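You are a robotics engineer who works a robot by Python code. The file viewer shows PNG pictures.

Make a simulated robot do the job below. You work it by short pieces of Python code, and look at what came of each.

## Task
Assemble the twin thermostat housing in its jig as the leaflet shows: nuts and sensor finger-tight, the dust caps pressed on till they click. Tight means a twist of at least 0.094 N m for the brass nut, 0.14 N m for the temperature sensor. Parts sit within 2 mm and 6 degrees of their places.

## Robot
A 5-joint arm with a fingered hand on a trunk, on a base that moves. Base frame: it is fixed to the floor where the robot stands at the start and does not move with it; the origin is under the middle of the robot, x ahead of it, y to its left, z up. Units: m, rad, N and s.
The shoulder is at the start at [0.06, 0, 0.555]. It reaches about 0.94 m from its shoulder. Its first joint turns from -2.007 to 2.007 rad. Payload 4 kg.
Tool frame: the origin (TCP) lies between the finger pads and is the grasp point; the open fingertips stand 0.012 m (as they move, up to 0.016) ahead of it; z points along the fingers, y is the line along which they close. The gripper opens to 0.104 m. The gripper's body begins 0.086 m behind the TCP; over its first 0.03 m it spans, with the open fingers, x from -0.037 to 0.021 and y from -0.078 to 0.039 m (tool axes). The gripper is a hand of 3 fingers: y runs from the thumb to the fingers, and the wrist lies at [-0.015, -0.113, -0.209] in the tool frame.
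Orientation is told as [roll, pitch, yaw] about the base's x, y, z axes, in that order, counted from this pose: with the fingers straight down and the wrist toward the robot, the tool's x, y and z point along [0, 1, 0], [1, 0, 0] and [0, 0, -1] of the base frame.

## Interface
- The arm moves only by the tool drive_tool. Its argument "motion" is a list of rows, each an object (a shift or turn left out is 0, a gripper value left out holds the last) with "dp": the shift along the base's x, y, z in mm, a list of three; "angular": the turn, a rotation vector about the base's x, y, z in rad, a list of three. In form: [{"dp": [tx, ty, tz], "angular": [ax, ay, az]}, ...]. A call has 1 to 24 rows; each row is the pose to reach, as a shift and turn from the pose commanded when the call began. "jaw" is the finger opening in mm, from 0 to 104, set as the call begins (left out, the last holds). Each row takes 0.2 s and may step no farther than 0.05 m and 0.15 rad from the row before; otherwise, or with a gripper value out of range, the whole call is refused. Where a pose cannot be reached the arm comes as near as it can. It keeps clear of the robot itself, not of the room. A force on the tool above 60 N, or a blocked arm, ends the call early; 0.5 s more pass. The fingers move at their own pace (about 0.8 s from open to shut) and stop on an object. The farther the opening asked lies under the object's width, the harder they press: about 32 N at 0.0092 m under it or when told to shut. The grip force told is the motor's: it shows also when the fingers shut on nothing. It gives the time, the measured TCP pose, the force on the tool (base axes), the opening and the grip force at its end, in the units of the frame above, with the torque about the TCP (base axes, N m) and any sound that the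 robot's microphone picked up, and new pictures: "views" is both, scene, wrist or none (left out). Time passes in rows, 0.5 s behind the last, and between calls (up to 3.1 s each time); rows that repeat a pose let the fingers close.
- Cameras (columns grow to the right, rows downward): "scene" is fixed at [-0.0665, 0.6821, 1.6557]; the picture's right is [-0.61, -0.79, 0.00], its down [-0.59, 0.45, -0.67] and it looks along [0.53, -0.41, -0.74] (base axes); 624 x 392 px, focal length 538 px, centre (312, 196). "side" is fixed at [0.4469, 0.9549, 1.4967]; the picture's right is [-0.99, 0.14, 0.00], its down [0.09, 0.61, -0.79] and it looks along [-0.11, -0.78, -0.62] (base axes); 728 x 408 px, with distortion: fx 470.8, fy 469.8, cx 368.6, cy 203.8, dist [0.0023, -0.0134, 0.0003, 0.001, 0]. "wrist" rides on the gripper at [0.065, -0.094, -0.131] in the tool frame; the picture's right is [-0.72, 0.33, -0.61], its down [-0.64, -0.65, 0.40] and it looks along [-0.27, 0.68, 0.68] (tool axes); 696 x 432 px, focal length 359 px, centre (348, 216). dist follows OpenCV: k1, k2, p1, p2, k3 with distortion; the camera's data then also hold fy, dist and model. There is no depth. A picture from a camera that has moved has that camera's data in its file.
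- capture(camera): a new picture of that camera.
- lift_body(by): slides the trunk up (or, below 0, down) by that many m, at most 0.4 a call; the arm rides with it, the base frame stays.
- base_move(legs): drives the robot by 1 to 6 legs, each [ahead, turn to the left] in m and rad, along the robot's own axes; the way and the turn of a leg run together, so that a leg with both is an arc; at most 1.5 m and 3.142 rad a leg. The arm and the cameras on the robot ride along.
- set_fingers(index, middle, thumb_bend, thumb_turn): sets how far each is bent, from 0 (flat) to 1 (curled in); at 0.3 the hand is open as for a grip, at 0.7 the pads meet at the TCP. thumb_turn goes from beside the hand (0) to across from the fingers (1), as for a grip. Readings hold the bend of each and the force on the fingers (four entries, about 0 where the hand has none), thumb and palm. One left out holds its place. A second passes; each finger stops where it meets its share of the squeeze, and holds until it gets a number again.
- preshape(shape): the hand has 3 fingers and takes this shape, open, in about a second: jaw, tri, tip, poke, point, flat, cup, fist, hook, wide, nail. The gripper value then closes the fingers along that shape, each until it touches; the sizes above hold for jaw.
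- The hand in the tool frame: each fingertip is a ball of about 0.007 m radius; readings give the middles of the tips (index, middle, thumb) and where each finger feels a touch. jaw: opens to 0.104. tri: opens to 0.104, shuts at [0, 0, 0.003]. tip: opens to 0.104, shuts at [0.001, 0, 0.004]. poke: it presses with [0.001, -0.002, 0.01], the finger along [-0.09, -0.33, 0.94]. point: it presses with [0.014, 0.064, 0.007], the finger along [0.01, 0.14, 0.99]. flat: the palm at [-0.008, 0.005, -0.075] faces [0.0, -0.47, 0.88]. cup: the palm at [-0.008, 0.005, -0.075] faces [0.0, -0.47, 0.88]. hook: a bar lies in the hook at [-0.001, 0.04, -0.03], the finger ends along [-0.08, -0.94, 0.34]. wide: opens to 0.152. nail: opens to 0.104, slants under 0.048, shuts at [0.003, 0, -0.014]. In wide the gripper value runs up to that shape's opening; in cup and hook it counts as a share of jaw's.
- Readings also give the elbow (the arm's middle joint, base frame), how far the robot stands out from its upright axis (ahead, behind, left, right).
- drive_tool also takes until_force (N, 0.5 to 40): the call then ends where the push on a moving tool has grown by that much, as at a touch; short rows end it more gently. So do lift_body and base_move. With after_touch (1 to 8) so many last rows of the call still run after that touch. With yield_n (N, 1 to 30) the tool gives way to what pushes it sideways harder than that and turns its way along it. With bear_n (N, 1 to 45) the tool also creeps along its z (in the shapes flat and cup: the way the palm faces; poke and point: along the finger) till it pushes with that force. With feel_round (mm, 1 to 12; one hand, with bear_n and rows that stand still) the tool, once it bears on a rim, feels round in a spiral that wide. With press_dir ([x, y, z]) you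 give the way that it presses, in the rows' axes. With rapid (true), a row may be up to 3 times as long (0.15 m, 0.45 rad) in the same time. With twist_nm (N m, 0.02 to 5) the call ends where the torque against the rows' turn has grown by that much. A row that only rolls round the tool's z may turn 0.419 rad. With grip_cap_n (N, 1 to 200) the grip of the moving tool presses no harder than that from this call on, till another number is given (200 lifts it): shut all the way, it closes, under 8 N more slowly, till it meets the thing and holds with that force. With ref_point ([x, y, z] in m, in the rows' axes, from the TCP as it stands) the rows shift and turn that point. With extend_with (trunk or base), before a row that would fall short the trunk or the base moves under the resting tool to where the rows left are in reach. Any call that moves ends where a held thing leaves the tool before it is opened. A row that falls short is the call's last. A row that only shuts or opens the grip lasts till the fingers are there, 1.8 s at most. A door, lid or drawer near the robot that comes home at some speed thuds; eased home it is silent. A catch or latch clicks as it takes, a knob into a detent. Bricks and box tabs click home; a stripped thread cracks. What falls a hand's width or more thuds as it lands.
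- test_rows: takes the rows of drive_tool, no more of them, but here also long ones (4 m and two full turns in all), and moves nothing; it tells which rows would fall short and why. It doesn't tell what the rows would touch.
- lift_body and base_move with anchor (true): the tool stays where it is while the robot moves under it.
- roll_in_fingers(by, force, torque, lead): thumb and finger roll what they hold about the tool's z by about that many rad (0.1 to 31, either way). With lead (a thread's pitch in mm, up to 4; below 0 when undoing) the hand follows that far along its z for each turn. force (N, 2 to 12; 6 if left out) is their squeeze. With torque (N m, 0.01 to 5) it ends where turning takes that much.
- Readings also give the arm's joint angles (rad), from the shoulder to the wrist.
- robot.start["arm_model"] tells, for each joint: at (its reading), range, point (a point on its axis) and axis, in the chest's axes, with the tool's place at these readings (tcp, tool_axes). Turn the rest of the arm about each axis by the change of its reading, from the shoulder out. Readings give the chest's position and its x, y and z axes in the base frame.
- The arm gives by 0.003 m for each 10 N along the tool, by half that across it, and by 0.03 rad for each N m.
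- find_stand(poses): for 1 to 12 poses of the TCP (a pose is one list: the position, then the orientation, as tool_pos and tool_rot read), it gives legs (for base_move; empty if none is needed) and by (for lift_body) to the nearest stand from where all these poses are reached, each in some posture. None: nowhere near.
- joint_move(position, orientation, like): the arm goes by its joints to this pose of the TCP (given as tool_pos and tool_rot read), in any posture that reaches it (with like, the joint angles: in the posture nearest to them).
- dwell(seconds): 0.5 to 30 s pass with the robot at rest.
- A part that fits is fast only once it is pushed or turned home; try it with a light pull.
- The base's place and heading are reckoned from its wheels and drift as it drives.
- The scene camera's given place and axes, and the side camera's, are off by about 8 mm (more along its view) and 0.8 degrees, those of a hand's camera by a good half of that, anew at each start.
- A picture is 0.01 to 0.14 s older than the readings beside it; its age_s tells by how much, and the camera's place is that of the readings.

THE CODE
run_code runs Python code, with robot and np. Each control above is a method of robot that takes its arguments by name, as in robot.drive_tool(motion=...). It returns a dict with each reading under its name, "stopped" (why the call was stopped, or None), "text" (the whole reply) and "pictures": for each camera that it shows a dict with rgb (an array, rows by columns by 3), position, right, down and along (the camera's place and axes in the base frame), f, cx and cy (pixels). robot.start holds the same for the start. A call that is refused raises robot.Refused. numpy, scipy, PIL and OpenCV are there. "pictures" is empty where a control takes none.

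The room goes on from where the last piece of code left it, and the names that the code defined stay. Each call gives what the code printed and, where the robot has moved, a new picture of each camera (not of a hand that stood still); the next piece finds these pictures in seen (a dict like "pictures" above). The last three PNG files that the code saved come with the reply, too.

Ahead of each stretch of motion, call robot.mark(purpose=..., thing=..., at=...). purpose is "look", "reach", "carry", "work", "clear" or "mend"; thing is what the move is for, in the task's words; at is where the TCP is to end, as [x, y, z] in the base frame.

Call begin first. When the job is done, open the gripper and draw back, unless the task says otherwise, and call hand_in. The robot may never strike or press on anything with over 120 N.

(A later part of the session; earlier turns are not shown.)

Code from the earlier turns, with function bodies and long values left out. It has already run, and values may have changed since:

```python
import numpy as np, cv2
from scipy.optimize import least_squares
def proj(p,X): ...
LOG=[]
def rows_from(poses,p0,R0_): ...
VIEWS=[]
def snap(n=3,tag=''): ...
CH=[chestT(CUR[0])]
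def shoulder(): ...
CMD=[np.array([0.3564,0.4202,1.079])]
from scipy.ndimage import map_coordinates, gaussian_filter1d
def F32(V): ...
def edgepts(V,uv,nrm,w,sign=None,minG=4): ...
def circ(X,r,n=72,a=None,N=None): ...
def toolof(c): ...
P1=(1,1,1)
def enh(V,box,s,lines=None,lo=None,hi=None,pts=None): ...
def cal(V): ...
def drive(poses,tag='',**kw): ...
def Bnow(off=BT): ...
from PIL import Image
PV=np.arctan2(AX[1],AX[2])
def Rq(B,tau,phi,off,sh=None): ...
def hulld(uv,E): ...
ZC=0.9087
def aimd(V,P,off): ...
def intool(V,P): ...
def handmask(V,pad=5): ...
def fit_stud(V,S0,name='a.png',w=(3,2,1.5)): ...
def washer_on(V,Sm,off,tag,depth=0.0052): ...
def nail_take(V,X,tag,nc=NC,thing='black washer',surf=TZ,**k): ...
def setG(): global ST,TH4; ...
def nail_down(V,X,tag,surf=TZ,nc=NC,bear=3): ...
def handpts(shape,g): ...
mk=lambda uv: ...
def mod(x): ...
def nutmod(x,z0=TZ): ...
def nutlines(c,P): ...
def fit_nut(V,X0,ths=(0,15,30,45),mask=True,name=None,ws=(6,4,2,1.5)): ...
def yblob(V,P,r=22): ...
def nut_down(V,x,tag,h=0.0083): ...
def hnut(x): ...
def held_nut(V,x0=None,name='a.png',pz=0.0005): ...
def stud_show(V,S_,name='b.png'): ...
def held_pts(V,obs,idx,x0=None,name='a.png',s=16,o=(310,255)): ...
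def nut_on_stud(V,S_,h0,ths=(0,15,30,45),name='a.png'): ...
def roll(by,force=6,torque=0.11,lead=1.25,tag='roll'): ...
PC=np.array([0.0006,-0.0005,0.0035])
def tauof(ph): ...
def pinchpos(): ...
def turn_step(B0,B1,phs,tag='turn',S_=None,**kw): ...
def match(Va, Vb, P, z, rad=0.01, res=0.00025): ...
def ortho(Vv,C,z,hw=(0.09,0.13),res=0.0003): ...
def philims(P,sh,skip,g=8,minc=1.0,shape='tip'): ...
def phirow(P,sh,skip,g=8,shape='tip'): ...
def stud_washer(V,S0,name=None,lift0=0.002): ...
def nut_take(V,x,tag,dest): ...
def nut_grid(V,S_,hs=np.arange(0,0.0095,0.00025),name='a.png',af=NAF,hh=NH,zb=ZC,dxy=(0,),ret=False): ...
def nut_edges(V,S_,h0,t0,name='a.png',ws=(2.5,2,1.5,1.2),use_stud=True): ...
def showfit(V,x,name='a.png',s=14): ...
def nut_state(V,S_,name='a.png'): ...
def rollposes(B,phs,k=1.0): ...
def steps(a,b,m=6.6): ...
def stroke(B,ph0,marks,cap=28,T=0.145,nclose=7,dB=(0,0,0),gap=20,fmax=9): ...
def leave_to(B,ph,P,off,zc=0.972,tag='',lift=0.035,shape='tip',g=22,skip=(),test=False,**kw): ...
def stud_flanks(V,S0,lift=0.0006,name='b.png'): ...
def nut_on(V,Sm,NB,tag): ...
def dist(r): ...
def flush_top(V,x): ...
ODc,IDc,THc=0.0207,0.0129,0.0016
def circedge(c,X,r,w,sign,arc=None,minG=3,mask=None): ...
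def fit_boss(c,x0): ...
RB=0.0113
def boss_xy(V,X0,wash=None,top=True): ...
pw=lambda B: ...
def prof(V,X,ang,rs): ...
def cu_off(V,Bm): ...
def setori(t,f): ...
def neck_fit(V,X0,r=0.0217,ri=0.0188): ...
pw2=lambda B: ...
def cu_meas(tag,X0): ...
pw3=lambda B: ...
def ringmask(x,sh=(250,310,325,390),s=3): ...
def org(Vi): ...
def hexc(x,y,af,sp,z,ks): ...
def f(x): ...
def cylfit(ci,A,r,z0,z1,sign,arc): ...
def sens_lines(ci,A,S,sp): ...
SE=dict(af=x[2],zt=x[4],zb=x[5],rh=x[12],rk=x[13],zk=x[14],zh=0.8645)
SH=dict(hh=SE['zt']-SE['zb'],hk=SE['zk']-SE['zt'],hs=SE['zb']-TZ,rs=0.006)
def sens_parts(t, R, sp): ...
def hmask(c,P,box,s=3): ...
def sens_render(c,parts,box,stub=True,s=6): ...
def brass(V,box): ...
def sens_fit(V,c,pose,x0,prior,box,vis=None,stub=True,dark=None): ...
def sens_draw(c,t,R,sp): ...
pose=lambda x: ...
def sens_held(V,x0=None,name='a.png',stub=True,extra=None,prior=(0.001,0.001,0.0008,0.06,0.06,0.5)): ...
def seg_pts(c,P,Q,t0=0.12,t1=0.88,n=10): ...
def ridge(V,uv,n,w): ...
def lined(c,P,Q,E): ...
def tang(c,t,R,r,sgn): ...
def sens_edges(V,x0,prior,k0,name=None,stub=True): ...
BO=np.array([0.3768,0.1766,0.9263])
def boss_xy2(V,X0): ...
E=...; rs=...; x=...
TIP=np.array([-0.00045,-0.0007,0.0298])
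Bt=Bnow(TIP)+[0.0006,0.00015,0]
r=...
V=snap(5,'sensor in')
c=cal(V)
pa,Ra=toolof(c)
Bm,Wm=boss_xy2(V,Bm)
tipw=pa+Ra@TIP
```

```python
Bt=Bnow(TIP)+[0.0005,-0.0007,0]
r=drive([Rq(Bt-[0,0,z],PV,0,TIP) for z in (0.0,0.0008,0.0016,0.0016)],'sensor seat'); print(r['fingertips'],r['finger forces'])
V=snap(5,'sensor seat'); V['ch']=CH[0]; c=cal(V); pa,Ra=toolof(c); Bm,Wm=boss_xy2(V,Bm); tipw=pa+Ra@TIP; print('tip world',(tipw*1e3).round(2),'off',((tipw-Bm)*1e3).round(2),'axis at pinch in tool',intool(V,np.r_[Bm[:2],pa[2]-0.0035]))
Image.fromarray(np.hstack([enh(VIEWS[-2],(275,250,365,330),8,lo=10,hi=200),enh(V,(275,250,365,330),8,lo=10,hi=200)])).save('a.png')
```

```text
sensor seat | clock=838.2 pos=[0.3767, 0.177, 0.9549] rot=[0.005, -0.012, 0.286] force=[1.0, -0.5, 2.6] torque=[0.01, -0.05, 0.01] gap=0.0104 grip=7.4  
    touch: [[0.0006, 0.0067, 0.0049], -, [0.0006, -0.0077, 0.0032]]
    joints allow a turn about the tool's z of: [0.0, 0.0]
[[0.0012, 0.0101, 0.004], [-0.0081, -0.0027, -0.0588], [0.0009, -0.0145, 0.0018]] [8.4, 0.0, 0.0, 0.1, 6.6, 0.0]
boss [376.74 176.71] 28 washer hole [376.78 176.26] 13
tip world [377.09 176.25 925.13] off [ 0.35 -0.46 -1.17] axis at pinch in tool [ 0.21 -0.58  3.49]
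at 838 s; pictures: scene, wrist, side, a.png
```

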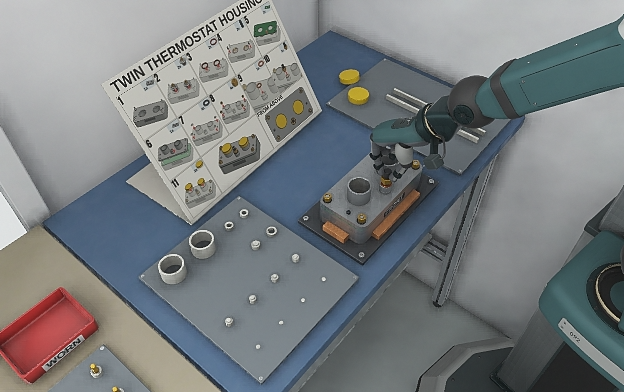

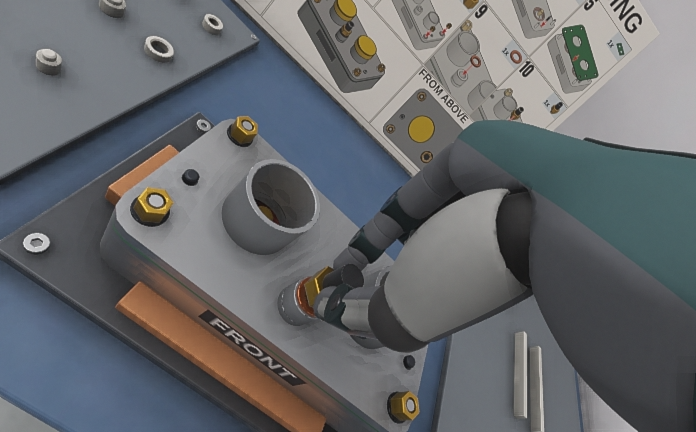

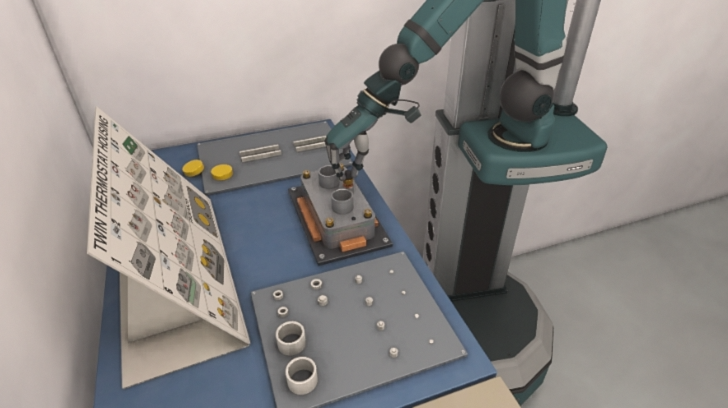

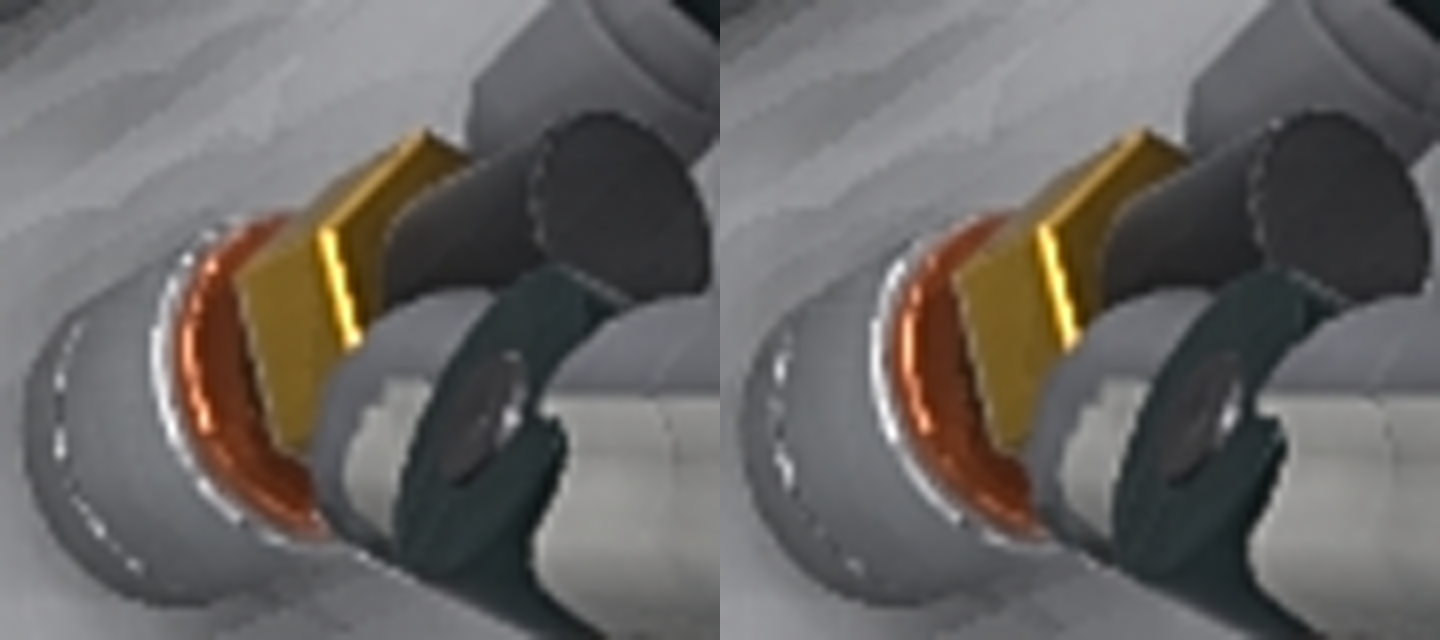

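```python
robot.mark(purpose='work',thing='temperature sensor',at=[float(v) for v in CMD[0]-[0,0,0.0065]])
Vs0=V
r=roll(6.3,force=6,torque=0.11,lead=1.5)
V=snap(5,'sensor rolled'); V['ch']=CH[0]; c=cal(V)
def sens_seat(V,z0,sp0=None,name='a.png'):
    c=cal(V); Bm,_=boss_xy2(V,BO); u,v=proj(c,np.r_[Bm[:2],z0])[0].astype(int); box=(u-32,v-32,u+25,v+32)
    im=F32(V)[box[1]:box[3],box[0]:box[2]]; Tb=np.clip(((im[...,1]-im[...,2])/(im[...,1]+im[...,2]+8)-0.12)/0.3,0,1)*(im[...,1]>0.62*im[...,0])
    pa,Ra=toolof(c); yy,xx=np.mgrid[box[1]:box[3],box[0]:box[2]]; tb=proj(c,pa+Ra@np.array(V['r']['fingertips'][2]))[0]; vis=(np.hypot(xx+.5-tb[0],yy+.5-tb[1])>18.0)&~((xx>tb[0])&(yy>tb[1]-18))
    best=[]
    for z in z0+np.arange(-0.003,0.0031,0.0003):
        for sp in np.radians(np.arange(0,60,4.)):
            B,K=sens_render(c,sens_parts(np.r_[Bm[:2],z],np.eye(3),sp),box,False,s=3); best.append((((B-Tb)[vis]**2).sum(),z,sp))
    _,z,sp=min(best); print('hex top z',round(z*1e3,1),'gap over washer',round((z-SH['hh']-BO[2]-0.0016)*1e3,1),'spin',round(np.degrees(sp)),'cost',round(_,1),'tool z over hex top',round((pa[2]-z)*1e3,1),'axis in tool',intool(V,np.r_[Bm[:2],pa[2]-0.0035]))
    if name: Image.fromarray(enh(V,(u-50,v-40,u+45,v+45),11,lo=10,hi=200,lines=sens_draw(c,np.r_[Bm[:2],z],np.eye(3),sp)[:2]+sens_draw(c,np.r_[Bm[:2],z],np.eye(3),sp)[3:])).save(name)
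    return Bm,z,sp
sens_seat(Vs0,0.944,name=None); Bm,zs,sps=sens_seat(V,0.9428)
```

```text
roll | clock=858.7 pos=[0.3769, 0.1764, 0.9524] rot=[0.005, -0.011, 0.286] force=[1.0, 0.6, 0.4] torque=[0.02, 0.02, 0.04] gap=0.0169 grip=0.0  
    fingers rolled: 6.301
    strokes: 10
[[0.0064, 0.0142, 0.0036], [-0.0077, -0.003, -0.0511], [-0.0054, -0.0167, 0.0028]] [0.0, 0.0, 0.0, 0.0, 0.0, 0.0]
boss [376.74 176.71] 28 washer hole [376.78 176.26] 13
hex top z 944.9 gap over washer 7.4 spin 20 cost 122.6 tool z over hex top 10.0 axis in tool [ 0.21 -0.58  3.49]
boss [376.8 176.7] 28 washer hole [377.13 176.89] 1
hex top z 942.5 gap over washer 5.0 spin 16 cost 203.4 tool z over hex top 9.9 axis in tool [0.   0.17 3.5 ]
at 859 s; pictures: scene, wrist, side, a.png
```

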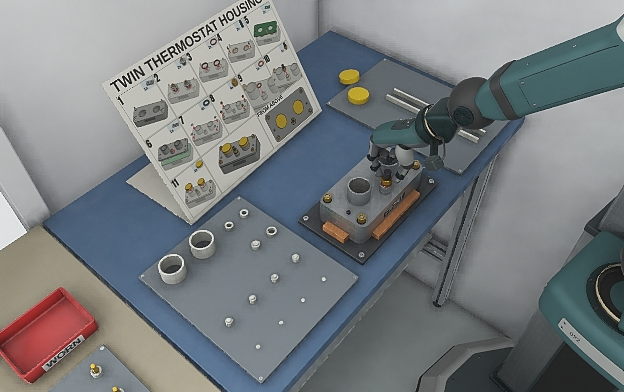

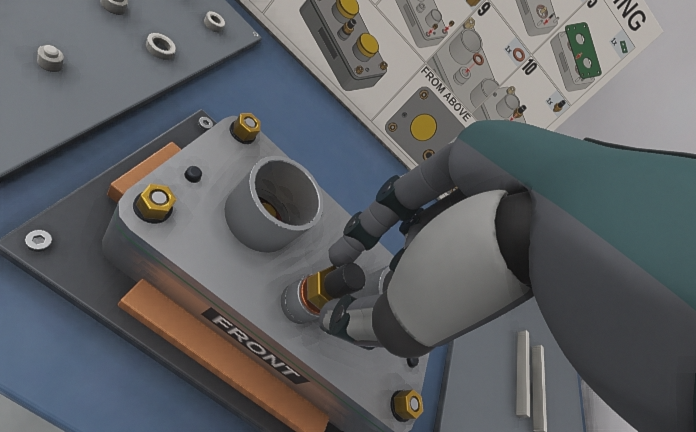

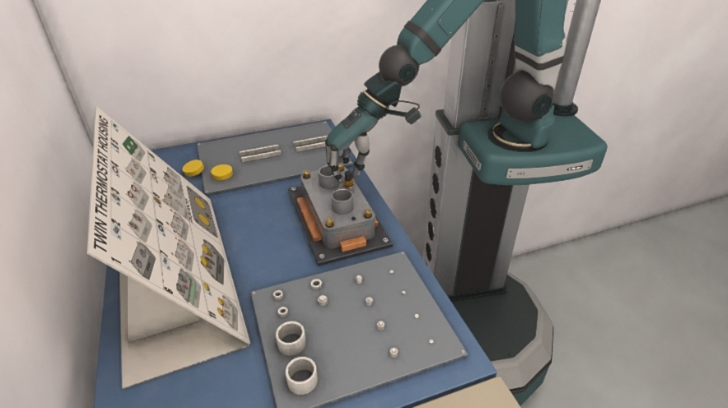

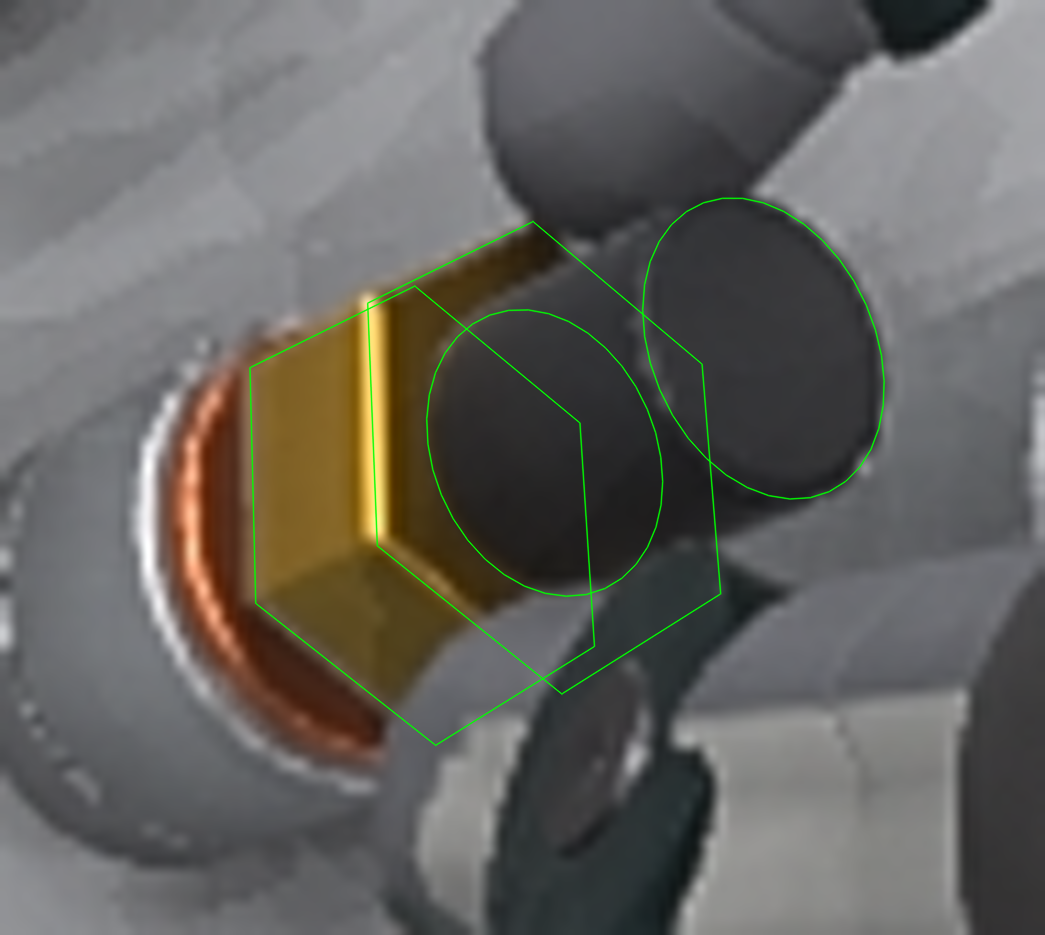

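```python
r=roll(9.4,force=6,torque=0.11,lead=1.6)
V=snap(5,'sensor rolled'); V['ch']=CH[0]; c=cal(V); Bm,zs,sps=sens_seat(V,0.940)
```

```text
roll | clock=889.0 pos=[0.376, 0.1755, 0.9504] rot=[0.005, -0.011, 0.286] force=[-0.5, 0.3, 0.0] torque=[0.03, 0.02, 0.0] gap=0.0158 grip=0.0  
    mean force: [-0.14, -0.38, 0.21]
    fingers rolled: 9.425
    strokes: 14
[[0.005, 0.015, 0.0048], [-0.0091, -0.0034, -0.0505], [-0.0038, -0.0156, 0.0031]] [0.1, 0.0, 0.0, 0.0, 0.0, 0.0]
boss [376.87 176.38] 28 washer hole [376.34 176.77] 2
hex top z 939.4 gap over washer 1.9 spin 24 cost 136.4 tool z over hex top 10.9 axis in tool [-0.22  0.31  3.5 ]
at 889 s; pictures: scene, wrist, side, a.png
```

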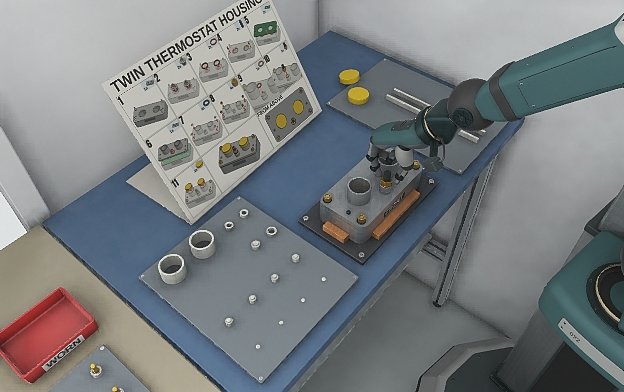

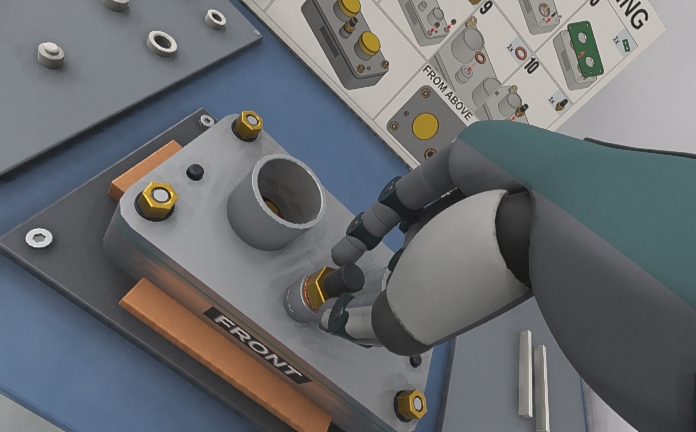

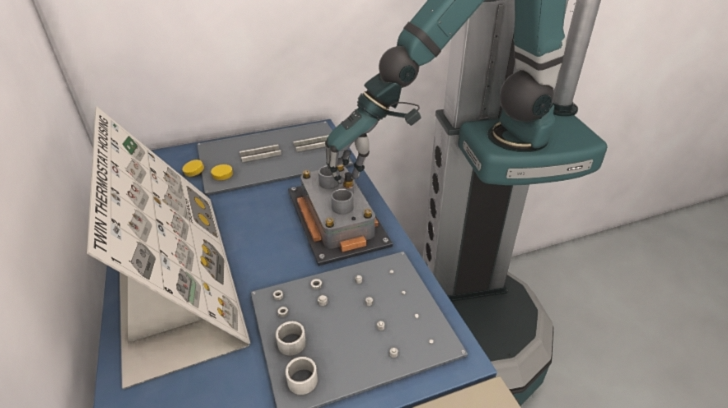

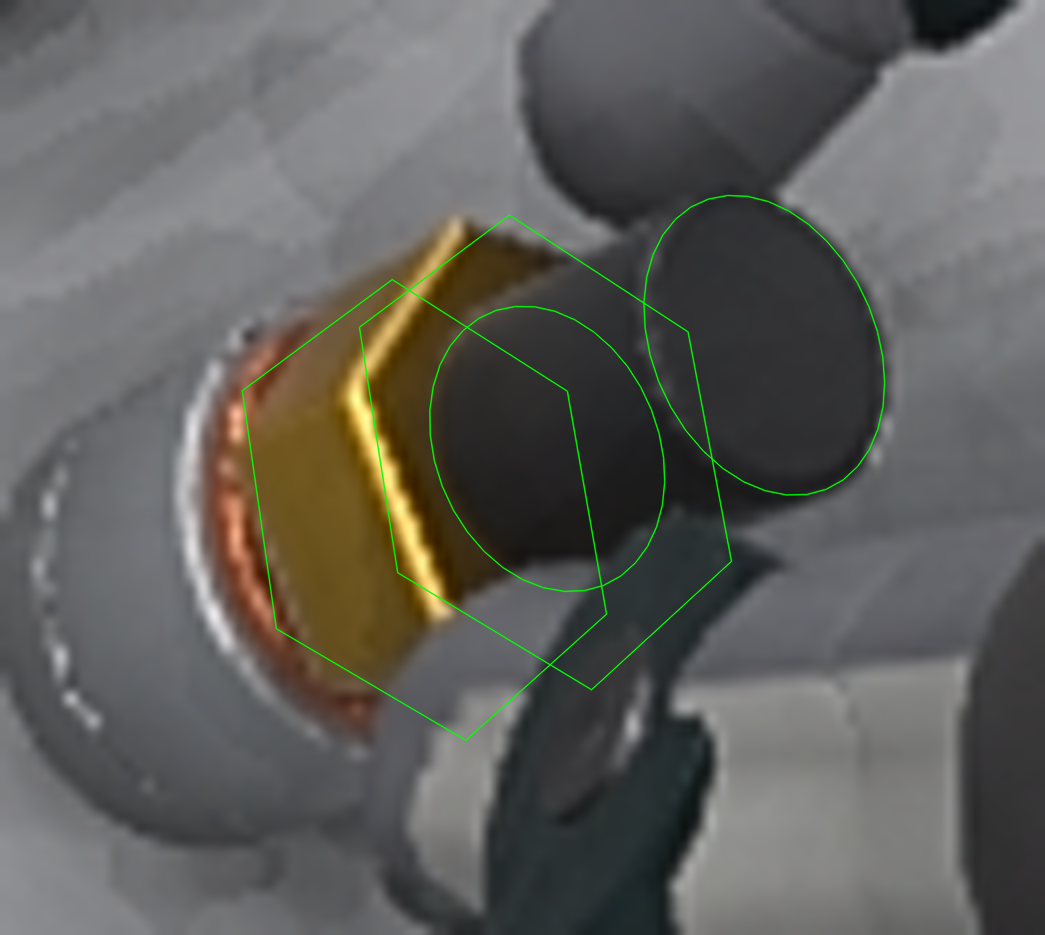

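```python
r=roll(10,force=6,torque=0.11,lead=1.6)
V=snap(5,'sensor rolled'); V['ch']=CH[0]; c=cal(V); Bm,zs,sps=sens_seat(V,0.938)
```

```text
roll | clock=908.2 pos=[0.3788, 0.1768, 0.9483] rot=[0.003, -0.011, 0.286] force=[0.5, -0.2, -0.7] torque=[-0.01, -0.04, 0.0] gap=0.0112 grip=9.6 STOP: the wrist has no room to roll
    mean force: [0.17, -0.39, 0.06]
    touch: [[0.0008, 0.0048, 0.0043], -, [0.0013, -0.009, 0.0027]]
    fingers rolled: 3.264
    strokes: 5
    stopped: the wrist has no room to roll
[[0.0001, 0.01, 0.0045], [-0.0074, -0.0032, -0.0583], [0.0, -0.0143, 0.0032]] [7.3, 0.0, 0.0, 0.1, 7.1, 0.0]
boss [377.03 176.91] 28 washer hole [377.63 175.56] 3
hex top z 938.9 gap over washer 1.4 spin 12 cost 116.9 tool z over hex top 9.9 axis in tool [ 0.54 -1.08  3.49]
at 908 s; pictures: scene, wrist, side, a.png
```

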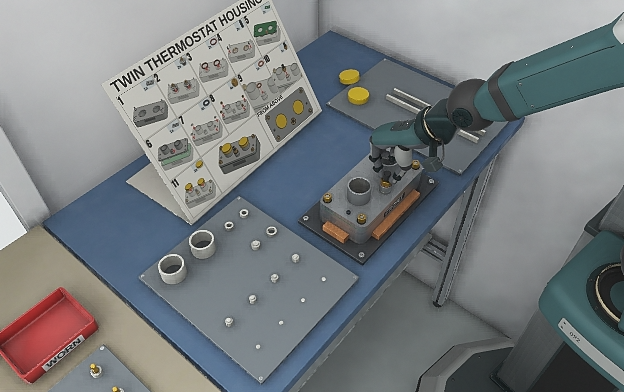

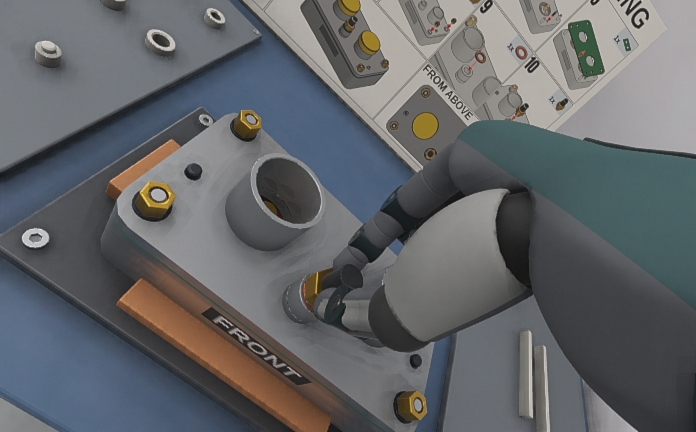

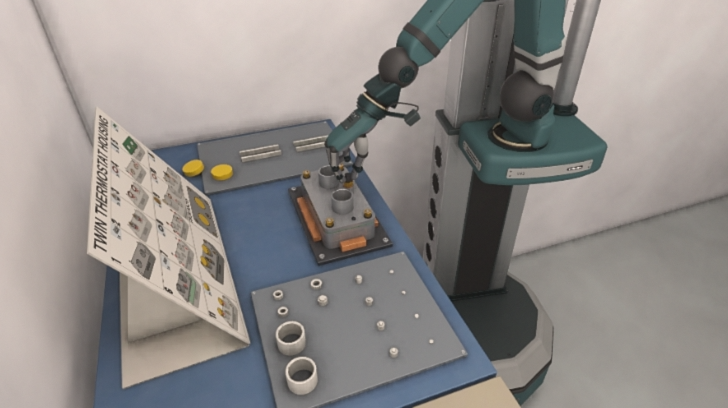

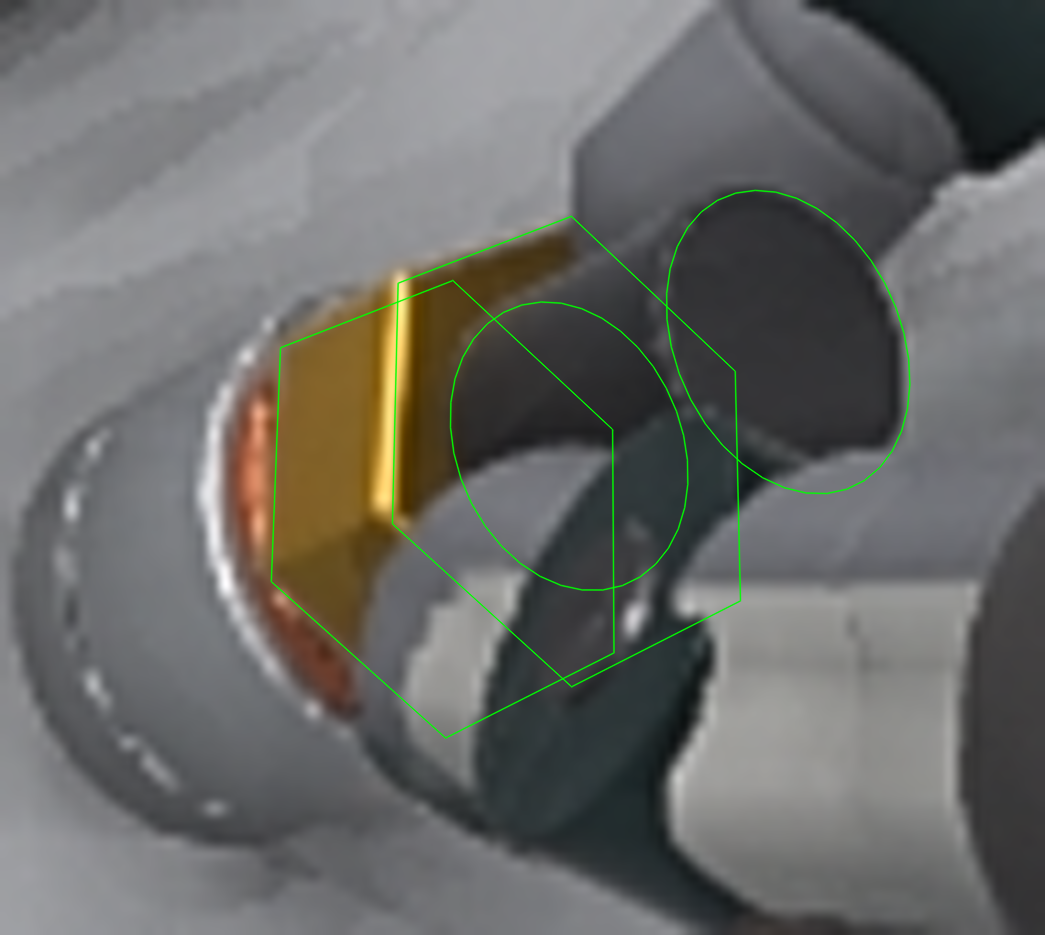

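```python
Bs=aimd(V,np.r_[Bm[:2],0.9385+0.0078],PC); print(((Bs-Bnow(PC))*1e3).round(2))
print('phi -50..50'); print(phirow(Bs,shoulder(),('boss',),g=10)); print(phirow(Bs,shoulder(),('boss',),g=22)); print(phirow(np.r_[Bs[:2],0.934],shoulder(),('boss',),g=16))
for p in (35,25,0,-25,-40):
    pp,R=rollposes(Bs,[p])[0]; print(p,'yaw',np.degrees(np.arctan2(R[1,1],R[0,1])).round(1),'tilt',np.degrees(np.arccos(-R[2,2])).round(1))
print(robot.test_rows(motion=rows_from(rollposes(Bs,(6,12,18,24,30,20,10,0,-10,-20,-30,-40)),*CMD))['text'][:200])
print([ (t,r['fingertips'][::2],r['finger_gap']) for t,r in LOG if t in('wind back','down NR')])
```

```text
[-0.53 -0.23  0.95]
phi -50..50
  10iD  11iD  13iD  15iD  18iD  18iD  15iD  13iD  11iD  10iD   9iD
   8iD   9iD  11iD  14iD  16it  17iD  14iD  11iD   9iD   7iD   6iD
  -2mP   1iD   4iD   8iD  12iD  13iD   8iD   4iD   2iD   0iD   2iD
35 yaw 47.1 tilt 22.9
25 yaw 38.6 tilt 15.7
0 yaw 16.6 tilt 0.0
-25 yaw -5.0 tilt 15.7
-40 yaw -17.0 tilt 26.8
every row is in reach
fingertips at the last pose, as now bent (base frame): [[0.387, 0.173, 0.946], [0.363, 0.143, 0.997], [0.364, 0.179, 0.946]]
[('wind back', [[0.0, 0.0173, 0.0037], [0.0006, -0.0181, 0.004]], 0.0193), ('wind back', [[-0.0003, 0.0179, 0.0033], [-0.0005, -0.0183, 0.0025]], 0.021), ('wind back', [[0.0003, 0.017, 0.0047], [0.0004, -0.0179, 0.0032]], 0.0179), ('wind back', [[0.0001, 0.018, 0.004], [0.0004, -0.0178, 0.0026]], 0.0207), ('wind back', [[0.0001, 0.017, 0.0037], [0.0, -0.0166, 0.0032]], 0.0195), ('down NR', [[0.0002, 0.0173, 0.0047], [0.0, -0.0182, 0.0023]], 0.0233)]
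at 908 s; pictures: scene, wrist, side
```

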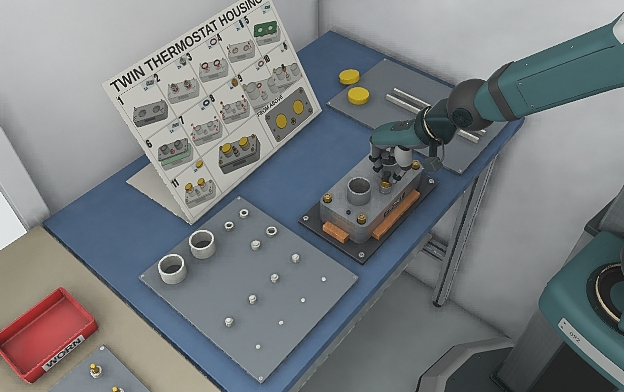

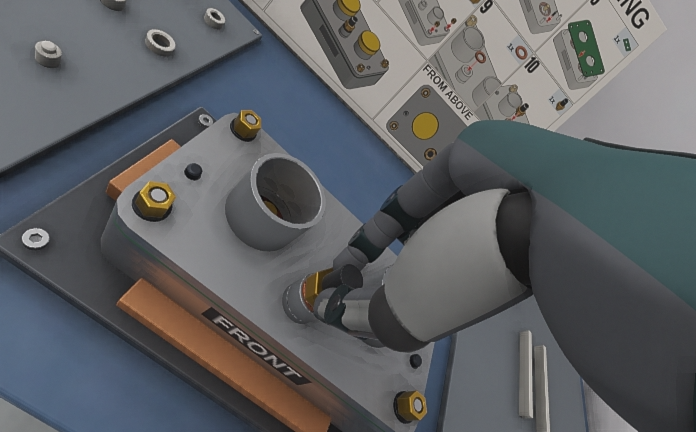

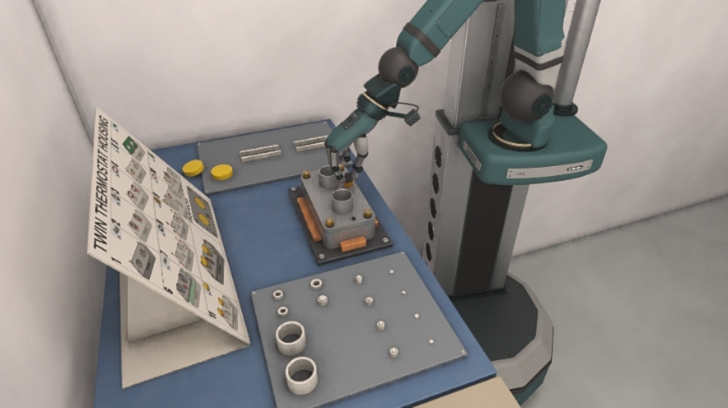

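```python
ph=28
r=drive(rollposes(Bs,(0,0,3,9,15.5,22,ph)),'wind back',jaw=20,grip_cap_n=22); print(r['fingertips'],r['finger forces'])
V=snap(5,'sensor wound'); V['ch']=CH[0]; c=cal(V)
def plug_fit(V,X0):
    c=cal(V); x=np.array(X0[:2]); pa,Ra=toolof(c)
    for w in (4,2.5,1.5):
        uv=proj(c,circ(np.r_[x,X0[2]],SE['rk'],n=61)[:-1]); n=uv-uv.mean(0); n/=np.linalg.norm(n,axis=1)[:,None]; ax=proj(c,np.r_[x,X0[2]+0.005])[0]-uv.mean(0); ax/=np.linalg.norm(ax)
        m=(n@ax>-0.1)&(n[:,1]<0.5); E,ok=edgepts(c,uv[m],n[m],w,P1,2); E=E[ok]; so=least_squares(lambda x:hulld(proj(c,circ(np.r_[x,X0[2]],SE['rk'])),E),x,loss='soft_l1',f_scale=0.3,x_scale=1e-3); x=so.x
    print('plug',(x*1e3).round(2),len(E),np.median(abs(so.fun)).round(2)); return x,E
def hexspin(V,A,zt):
    c=cal(V); im=F32(V); L=im[...,0]+im[...,1]-1.5*im[...,2]; out=[]
    for sp in np.arange(0,60,0.5):
        H=hexc(*A,SE['af']-0.0003,np.radians(sp),zt,range(7)); s=0
        for P,Q in zip(H,H[1:]):
            nn=0.5*(P+Q)-np.r_[A,zt]; vv=c['position']-P
            if nn[:2]@vv[:2]<=0: continue
            uv=proj(c,P+(Q-P)*np.linspace(0.05,0.95,14)[:,None]); s+=np.maximum(0,map_coordinates(L,[uv[:,1]-.5,uv[:,0]-.5],order=1)-150).sum()
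        out.append((s,sp))
    return max(out)[1]
def sens_look(V,name='a.png'):
    c=cal(V); A,E=plug_fit(V,np.r_[Bm[:2],0.9385+SH['hk']]); sp=hexspin(V,A,0.9385); print('spin',sp,'axis in tool',intool(V,np.r_[A,Bs[2]])); u,v=proj(c,np.r_[A,0.9385])[0].astype(int); L=sens_draw(c,np.r_[A,0.9385],np.eye(3),np.radians(sp))
    im=enh(V,(u-50,v-45,u+50,v+45),9,lo=10,hi=200,lines=L[:2]+L[3:],pts=E)
    if name: Image.fromarray(im).save(name)
    return A,sp,im
_,sp_a,im0=sens_look(VIEWS[-2],None); A,sp_b,im1=sens_look(V,None); Image.fromarray(np.hstack([im0,im1])).save('a.png')
```

```text
wind back | clock=910.5 pos=[0.3764, 0.1767, 0.949] rot=[-0.305, -0.007, 0.715] force=[0.6, -1.1, -1.0] torque=[0.03, 0.0, -0.02] gap=0.0223 grip=0.1  
    joints allow a turn about the tool's z of: [0.0, 0.0]
[[-0.0002, 0.0182, 0.0038], [-0.0081, -0.0038, -0.0459], [0.0004, -0.0177, 0.0029]] [0.0, 0.1, 0.0, 0.1, 0.0, 0.0]
plug [377.16 177.11] 24 0.1
spin 7.5 axis in tool [ 0.69 -0.88  2.42]
plug [377.47 176.72] 17 0.1
spin 1.0 axis in tool [-0.18  0.32  3.83]
at 911 s; pictures: scene, wrist, side, a.png
```

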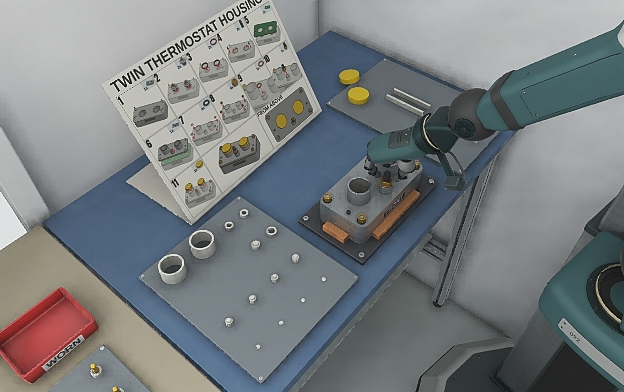

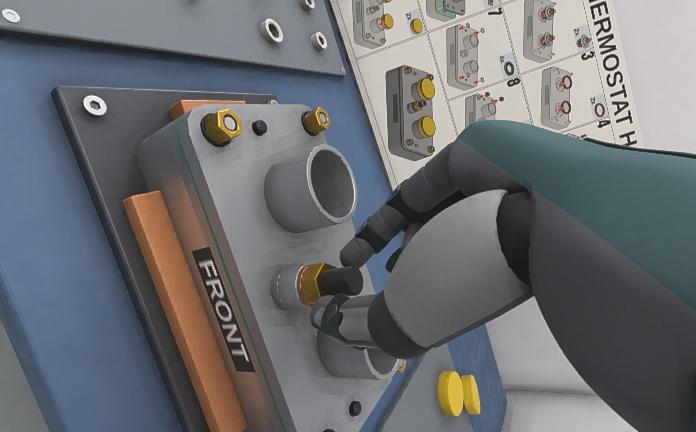

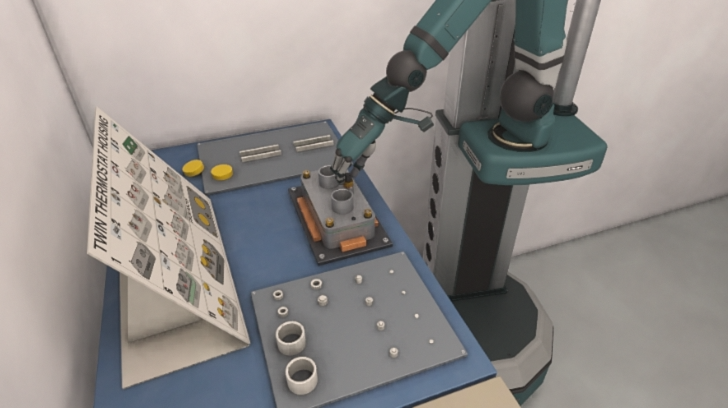

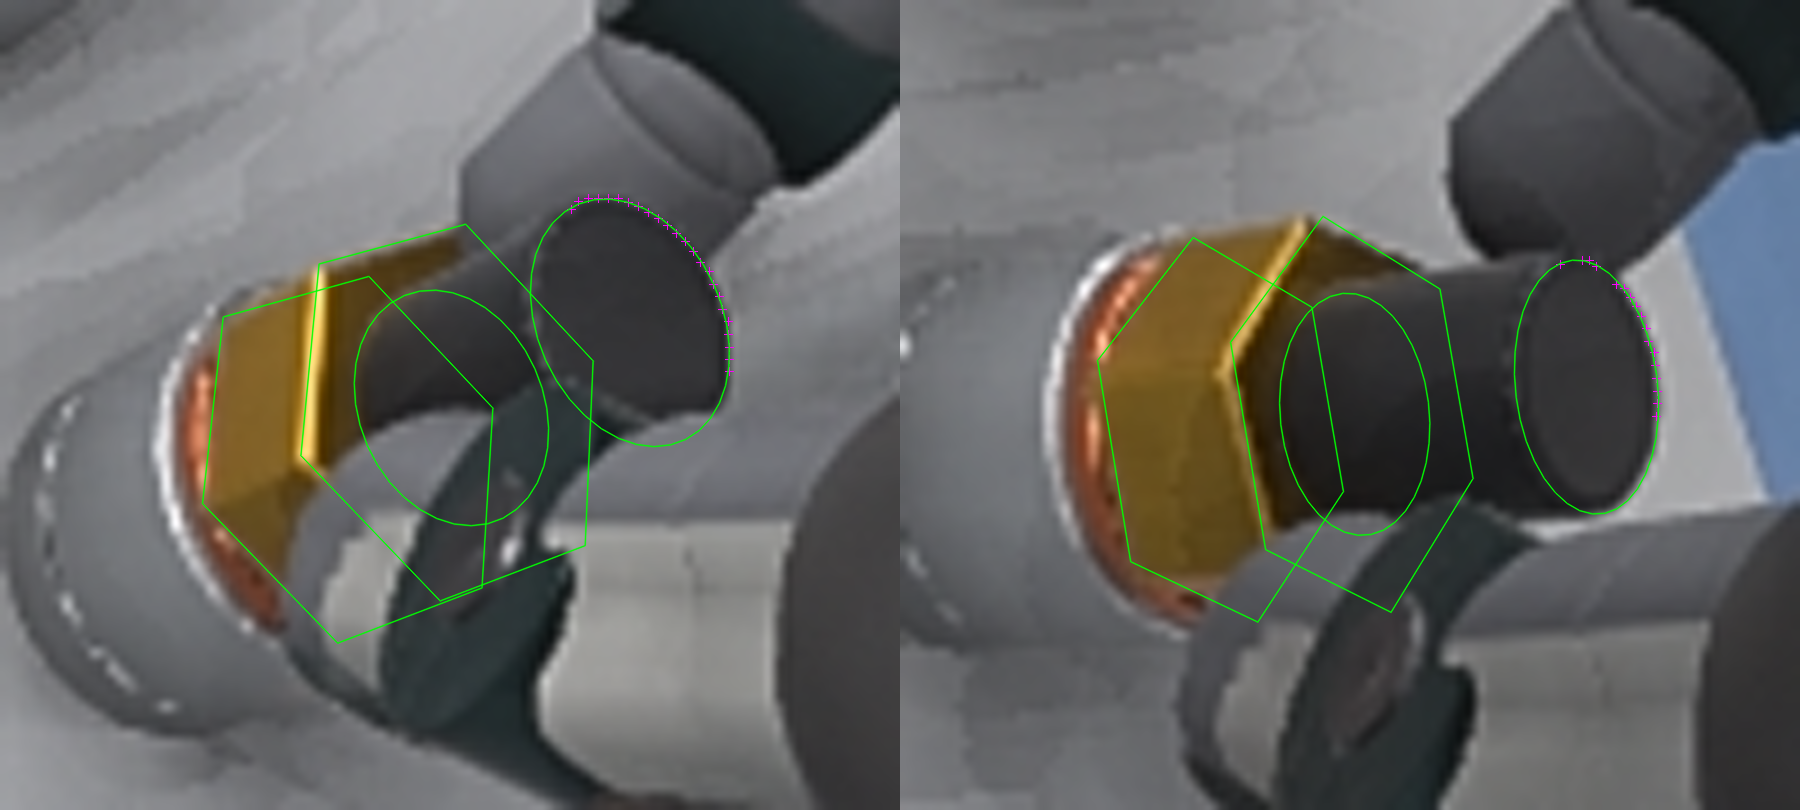

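```python
Bs1=Bs+np.r_[CMD[1][:2,1],0]*0.0004
ph,Bs2,Ts=stroke(Bs1,28,(15,3,-8,-18,-27,-35),cap=24,T=0.185,nclose=7,dB=(0,0,0),gap=20)
V=snap(5,'sensor stroke'); V['ch']=CH[0]
_,sp_c,im0=sens_look(VIEWS[-2],None); A,sp_d,im1=sens_look(V,None); Image.fromarray(np.hstack([im0,im1])).save('a.png')
```

```text
squeeze | clock=912.9 pos=[0.3766, 0.1771, 0.9488] rot=[-0.305, -0.007, 0.715] force=[0.3, -1.1, -0.7] torque=[0.0, -0.07, 0.03] gap=0.0101 grip=24.1  
    mean force: [-0.04, 0.08, 0.13]
    touch: [[0.0013, 0.0058, 0.0039], -, [0.0005, -0.0088, 0.0024]]
    joints allow a turn about the tool's z of: [0.0, 0.0]
    [[0.0003, 0.0095, 0.0031], [-0.0014, -0.0133, 0.0021]] [22.1, 0.0, 0.1, 0.1, 21.5, 0.0]
turn 15 | clock=913.8 pos=[0.3782, 0.1771, 0.9499] rot=[-0.156, -0.011, 0.516] force=[0.5, 0.5, 0.1] torque=[0.0, -0.04, 0.02] gap=0.0102 grip=23.5  
    touch: [[0.0019, 0.0063, 0.0041], -, [-0.0014, -0.0078, 0.0024]]
    joints allow a turn about the tool's z of: [0.0, 0.0]
    [[0.0003, 0.0095, 0.0031], [-0.0021, -0.0132, 0.0017]] [24.3, 0.0, 0.0, 0.1, 21.1, 0.0]
turn 3 | clock=914.7 pos=[0.3782, 0.177, 0.9497] rot=[-0.028, -0.006, 0.332] force=[-0.7, 5.1, 0.5] torque=[-0.06, -0.04, 0.1] gap=0.0099 grip=23.6  
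    touch: [[0.0017, 0.0058, 0.0031], -, [-0.0015, -0.0087, 0.002]]
    joints allow a turn about the tool's z of: [0.0, 0.0]
    [[0.0003, 0.0095, 0.0031], [-0.0021, -0.012, 0.0019]] [22.9, 0.0, 0.0, 0.0, 21.5, 0.0]
turn -8 | clock=915.5 pos=[0.3782, 0.1766, 0.9497] rot=[0.086, -0.009, 0.167] force=[-0.4, 6.5, 1.7] torque=[-0.03, -0.03, 0.1] gap=0.0098 grip=24.3  
    touch: [[-0.0001, 0.0059, 0.0025], -, [-0.0014, -0.0076, 0.0016]]
    joints allow a turn about the tool's z of: [0.0, 0.0]
    [[0.0003, 0.0095, 0.0031], [-0.0032, -0.0119, 0.0019]] [23.6, 0.1, 0.0, 0.0, 22.0, 0.0]
turn -18 | clock=916.3 pos=[0.3768, 0.1759, 0.9498] rot=[0.197, -0.011, 0.013] force=[-0.5, 3.0, 0.4] torque=[-0.08, -0.05, 0.14] gap=0.0092 grip=24.0  
    touch: [[0.0009, 0.006, 0.0029], -, [-0.0017, -0.0072, 0.0022]]
    joints allow a turn about the tool's z of: [0.0, 0.0]
    [[0.002, 0.0102, 0.0026], [-0.0032, -0.0119, 0.0019]] [23.1, 0.0, 0.1, 0.0, 23.7, 0.0]
turn -27 | clock=917.2 pos=[0.3774, 0.1732, 0.9496] rot=[0.3, -0.007, -0.116] force=[-0.9, -5.3, 0.5] torque=[-0.06, -0.02, 0.12] gap=0.0091 grip=24.3  
    touch: [[0.0024, 0.0057, 0.0027], -, [-0.0014, -0.0068, 0.0023]]
    joints allow a turn about the tool's z of: [0.0, 0.0]
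    [[0.0005, 0.0089, 0.0027], [-0.0031, -0.0111, 0.0022]] [19.9, 0.1, 0.0, 0.1, 24.8, 0.1]
turn -35 | clock=918.2 pos=[0.3754, 0.1725, 0.9498] rot=[0.406, -0.005, -0.23] force=[-1.9, -5.5, -0.7] torque=[-0.08, -0.04, 0.15] gap=0.0091 grip=23.8  
    touch: [[0.0007, 0.0059, 0.0036], -, [-0.0009, -0.0067, 0.0021]]
    joints allow a turn about the tool's z of: [0.0, 0.0]
    [[0.0017, 0.0096, 0.0037], [-0.0034, -0.0107, 0.0009]] [21.5, 0.0, 0.0, 0.0, 27.7, 0.0]
open | clock=919.9 pos=[0.3763, 0.1739, 0.9482] rot=[0.406, -0.005, -0.23] force=[0.1, 0.2, 0.0] torque=[0.03, -0.02, 0.01] gap=0.0204 grip=0.0  
    mean force: [-0.31, -1.78, 0.07]
    joints allow a turn about the tool's z of: [0.0, 0.0]
T [0.03, 0.02, 0.1, 0.1, 0.14, 0.12, 0.15]
plug [377.1 176.5] 32 0.11
spin 5.0 axis in tool [1.75 0.29 4.02]
plug [376.68 176.93] 31 0.22
spin 5.0 axis in tool [ 1.14 -0.26  3.27]
at 920 s; pictures: scene, wrist, side, a.png
```

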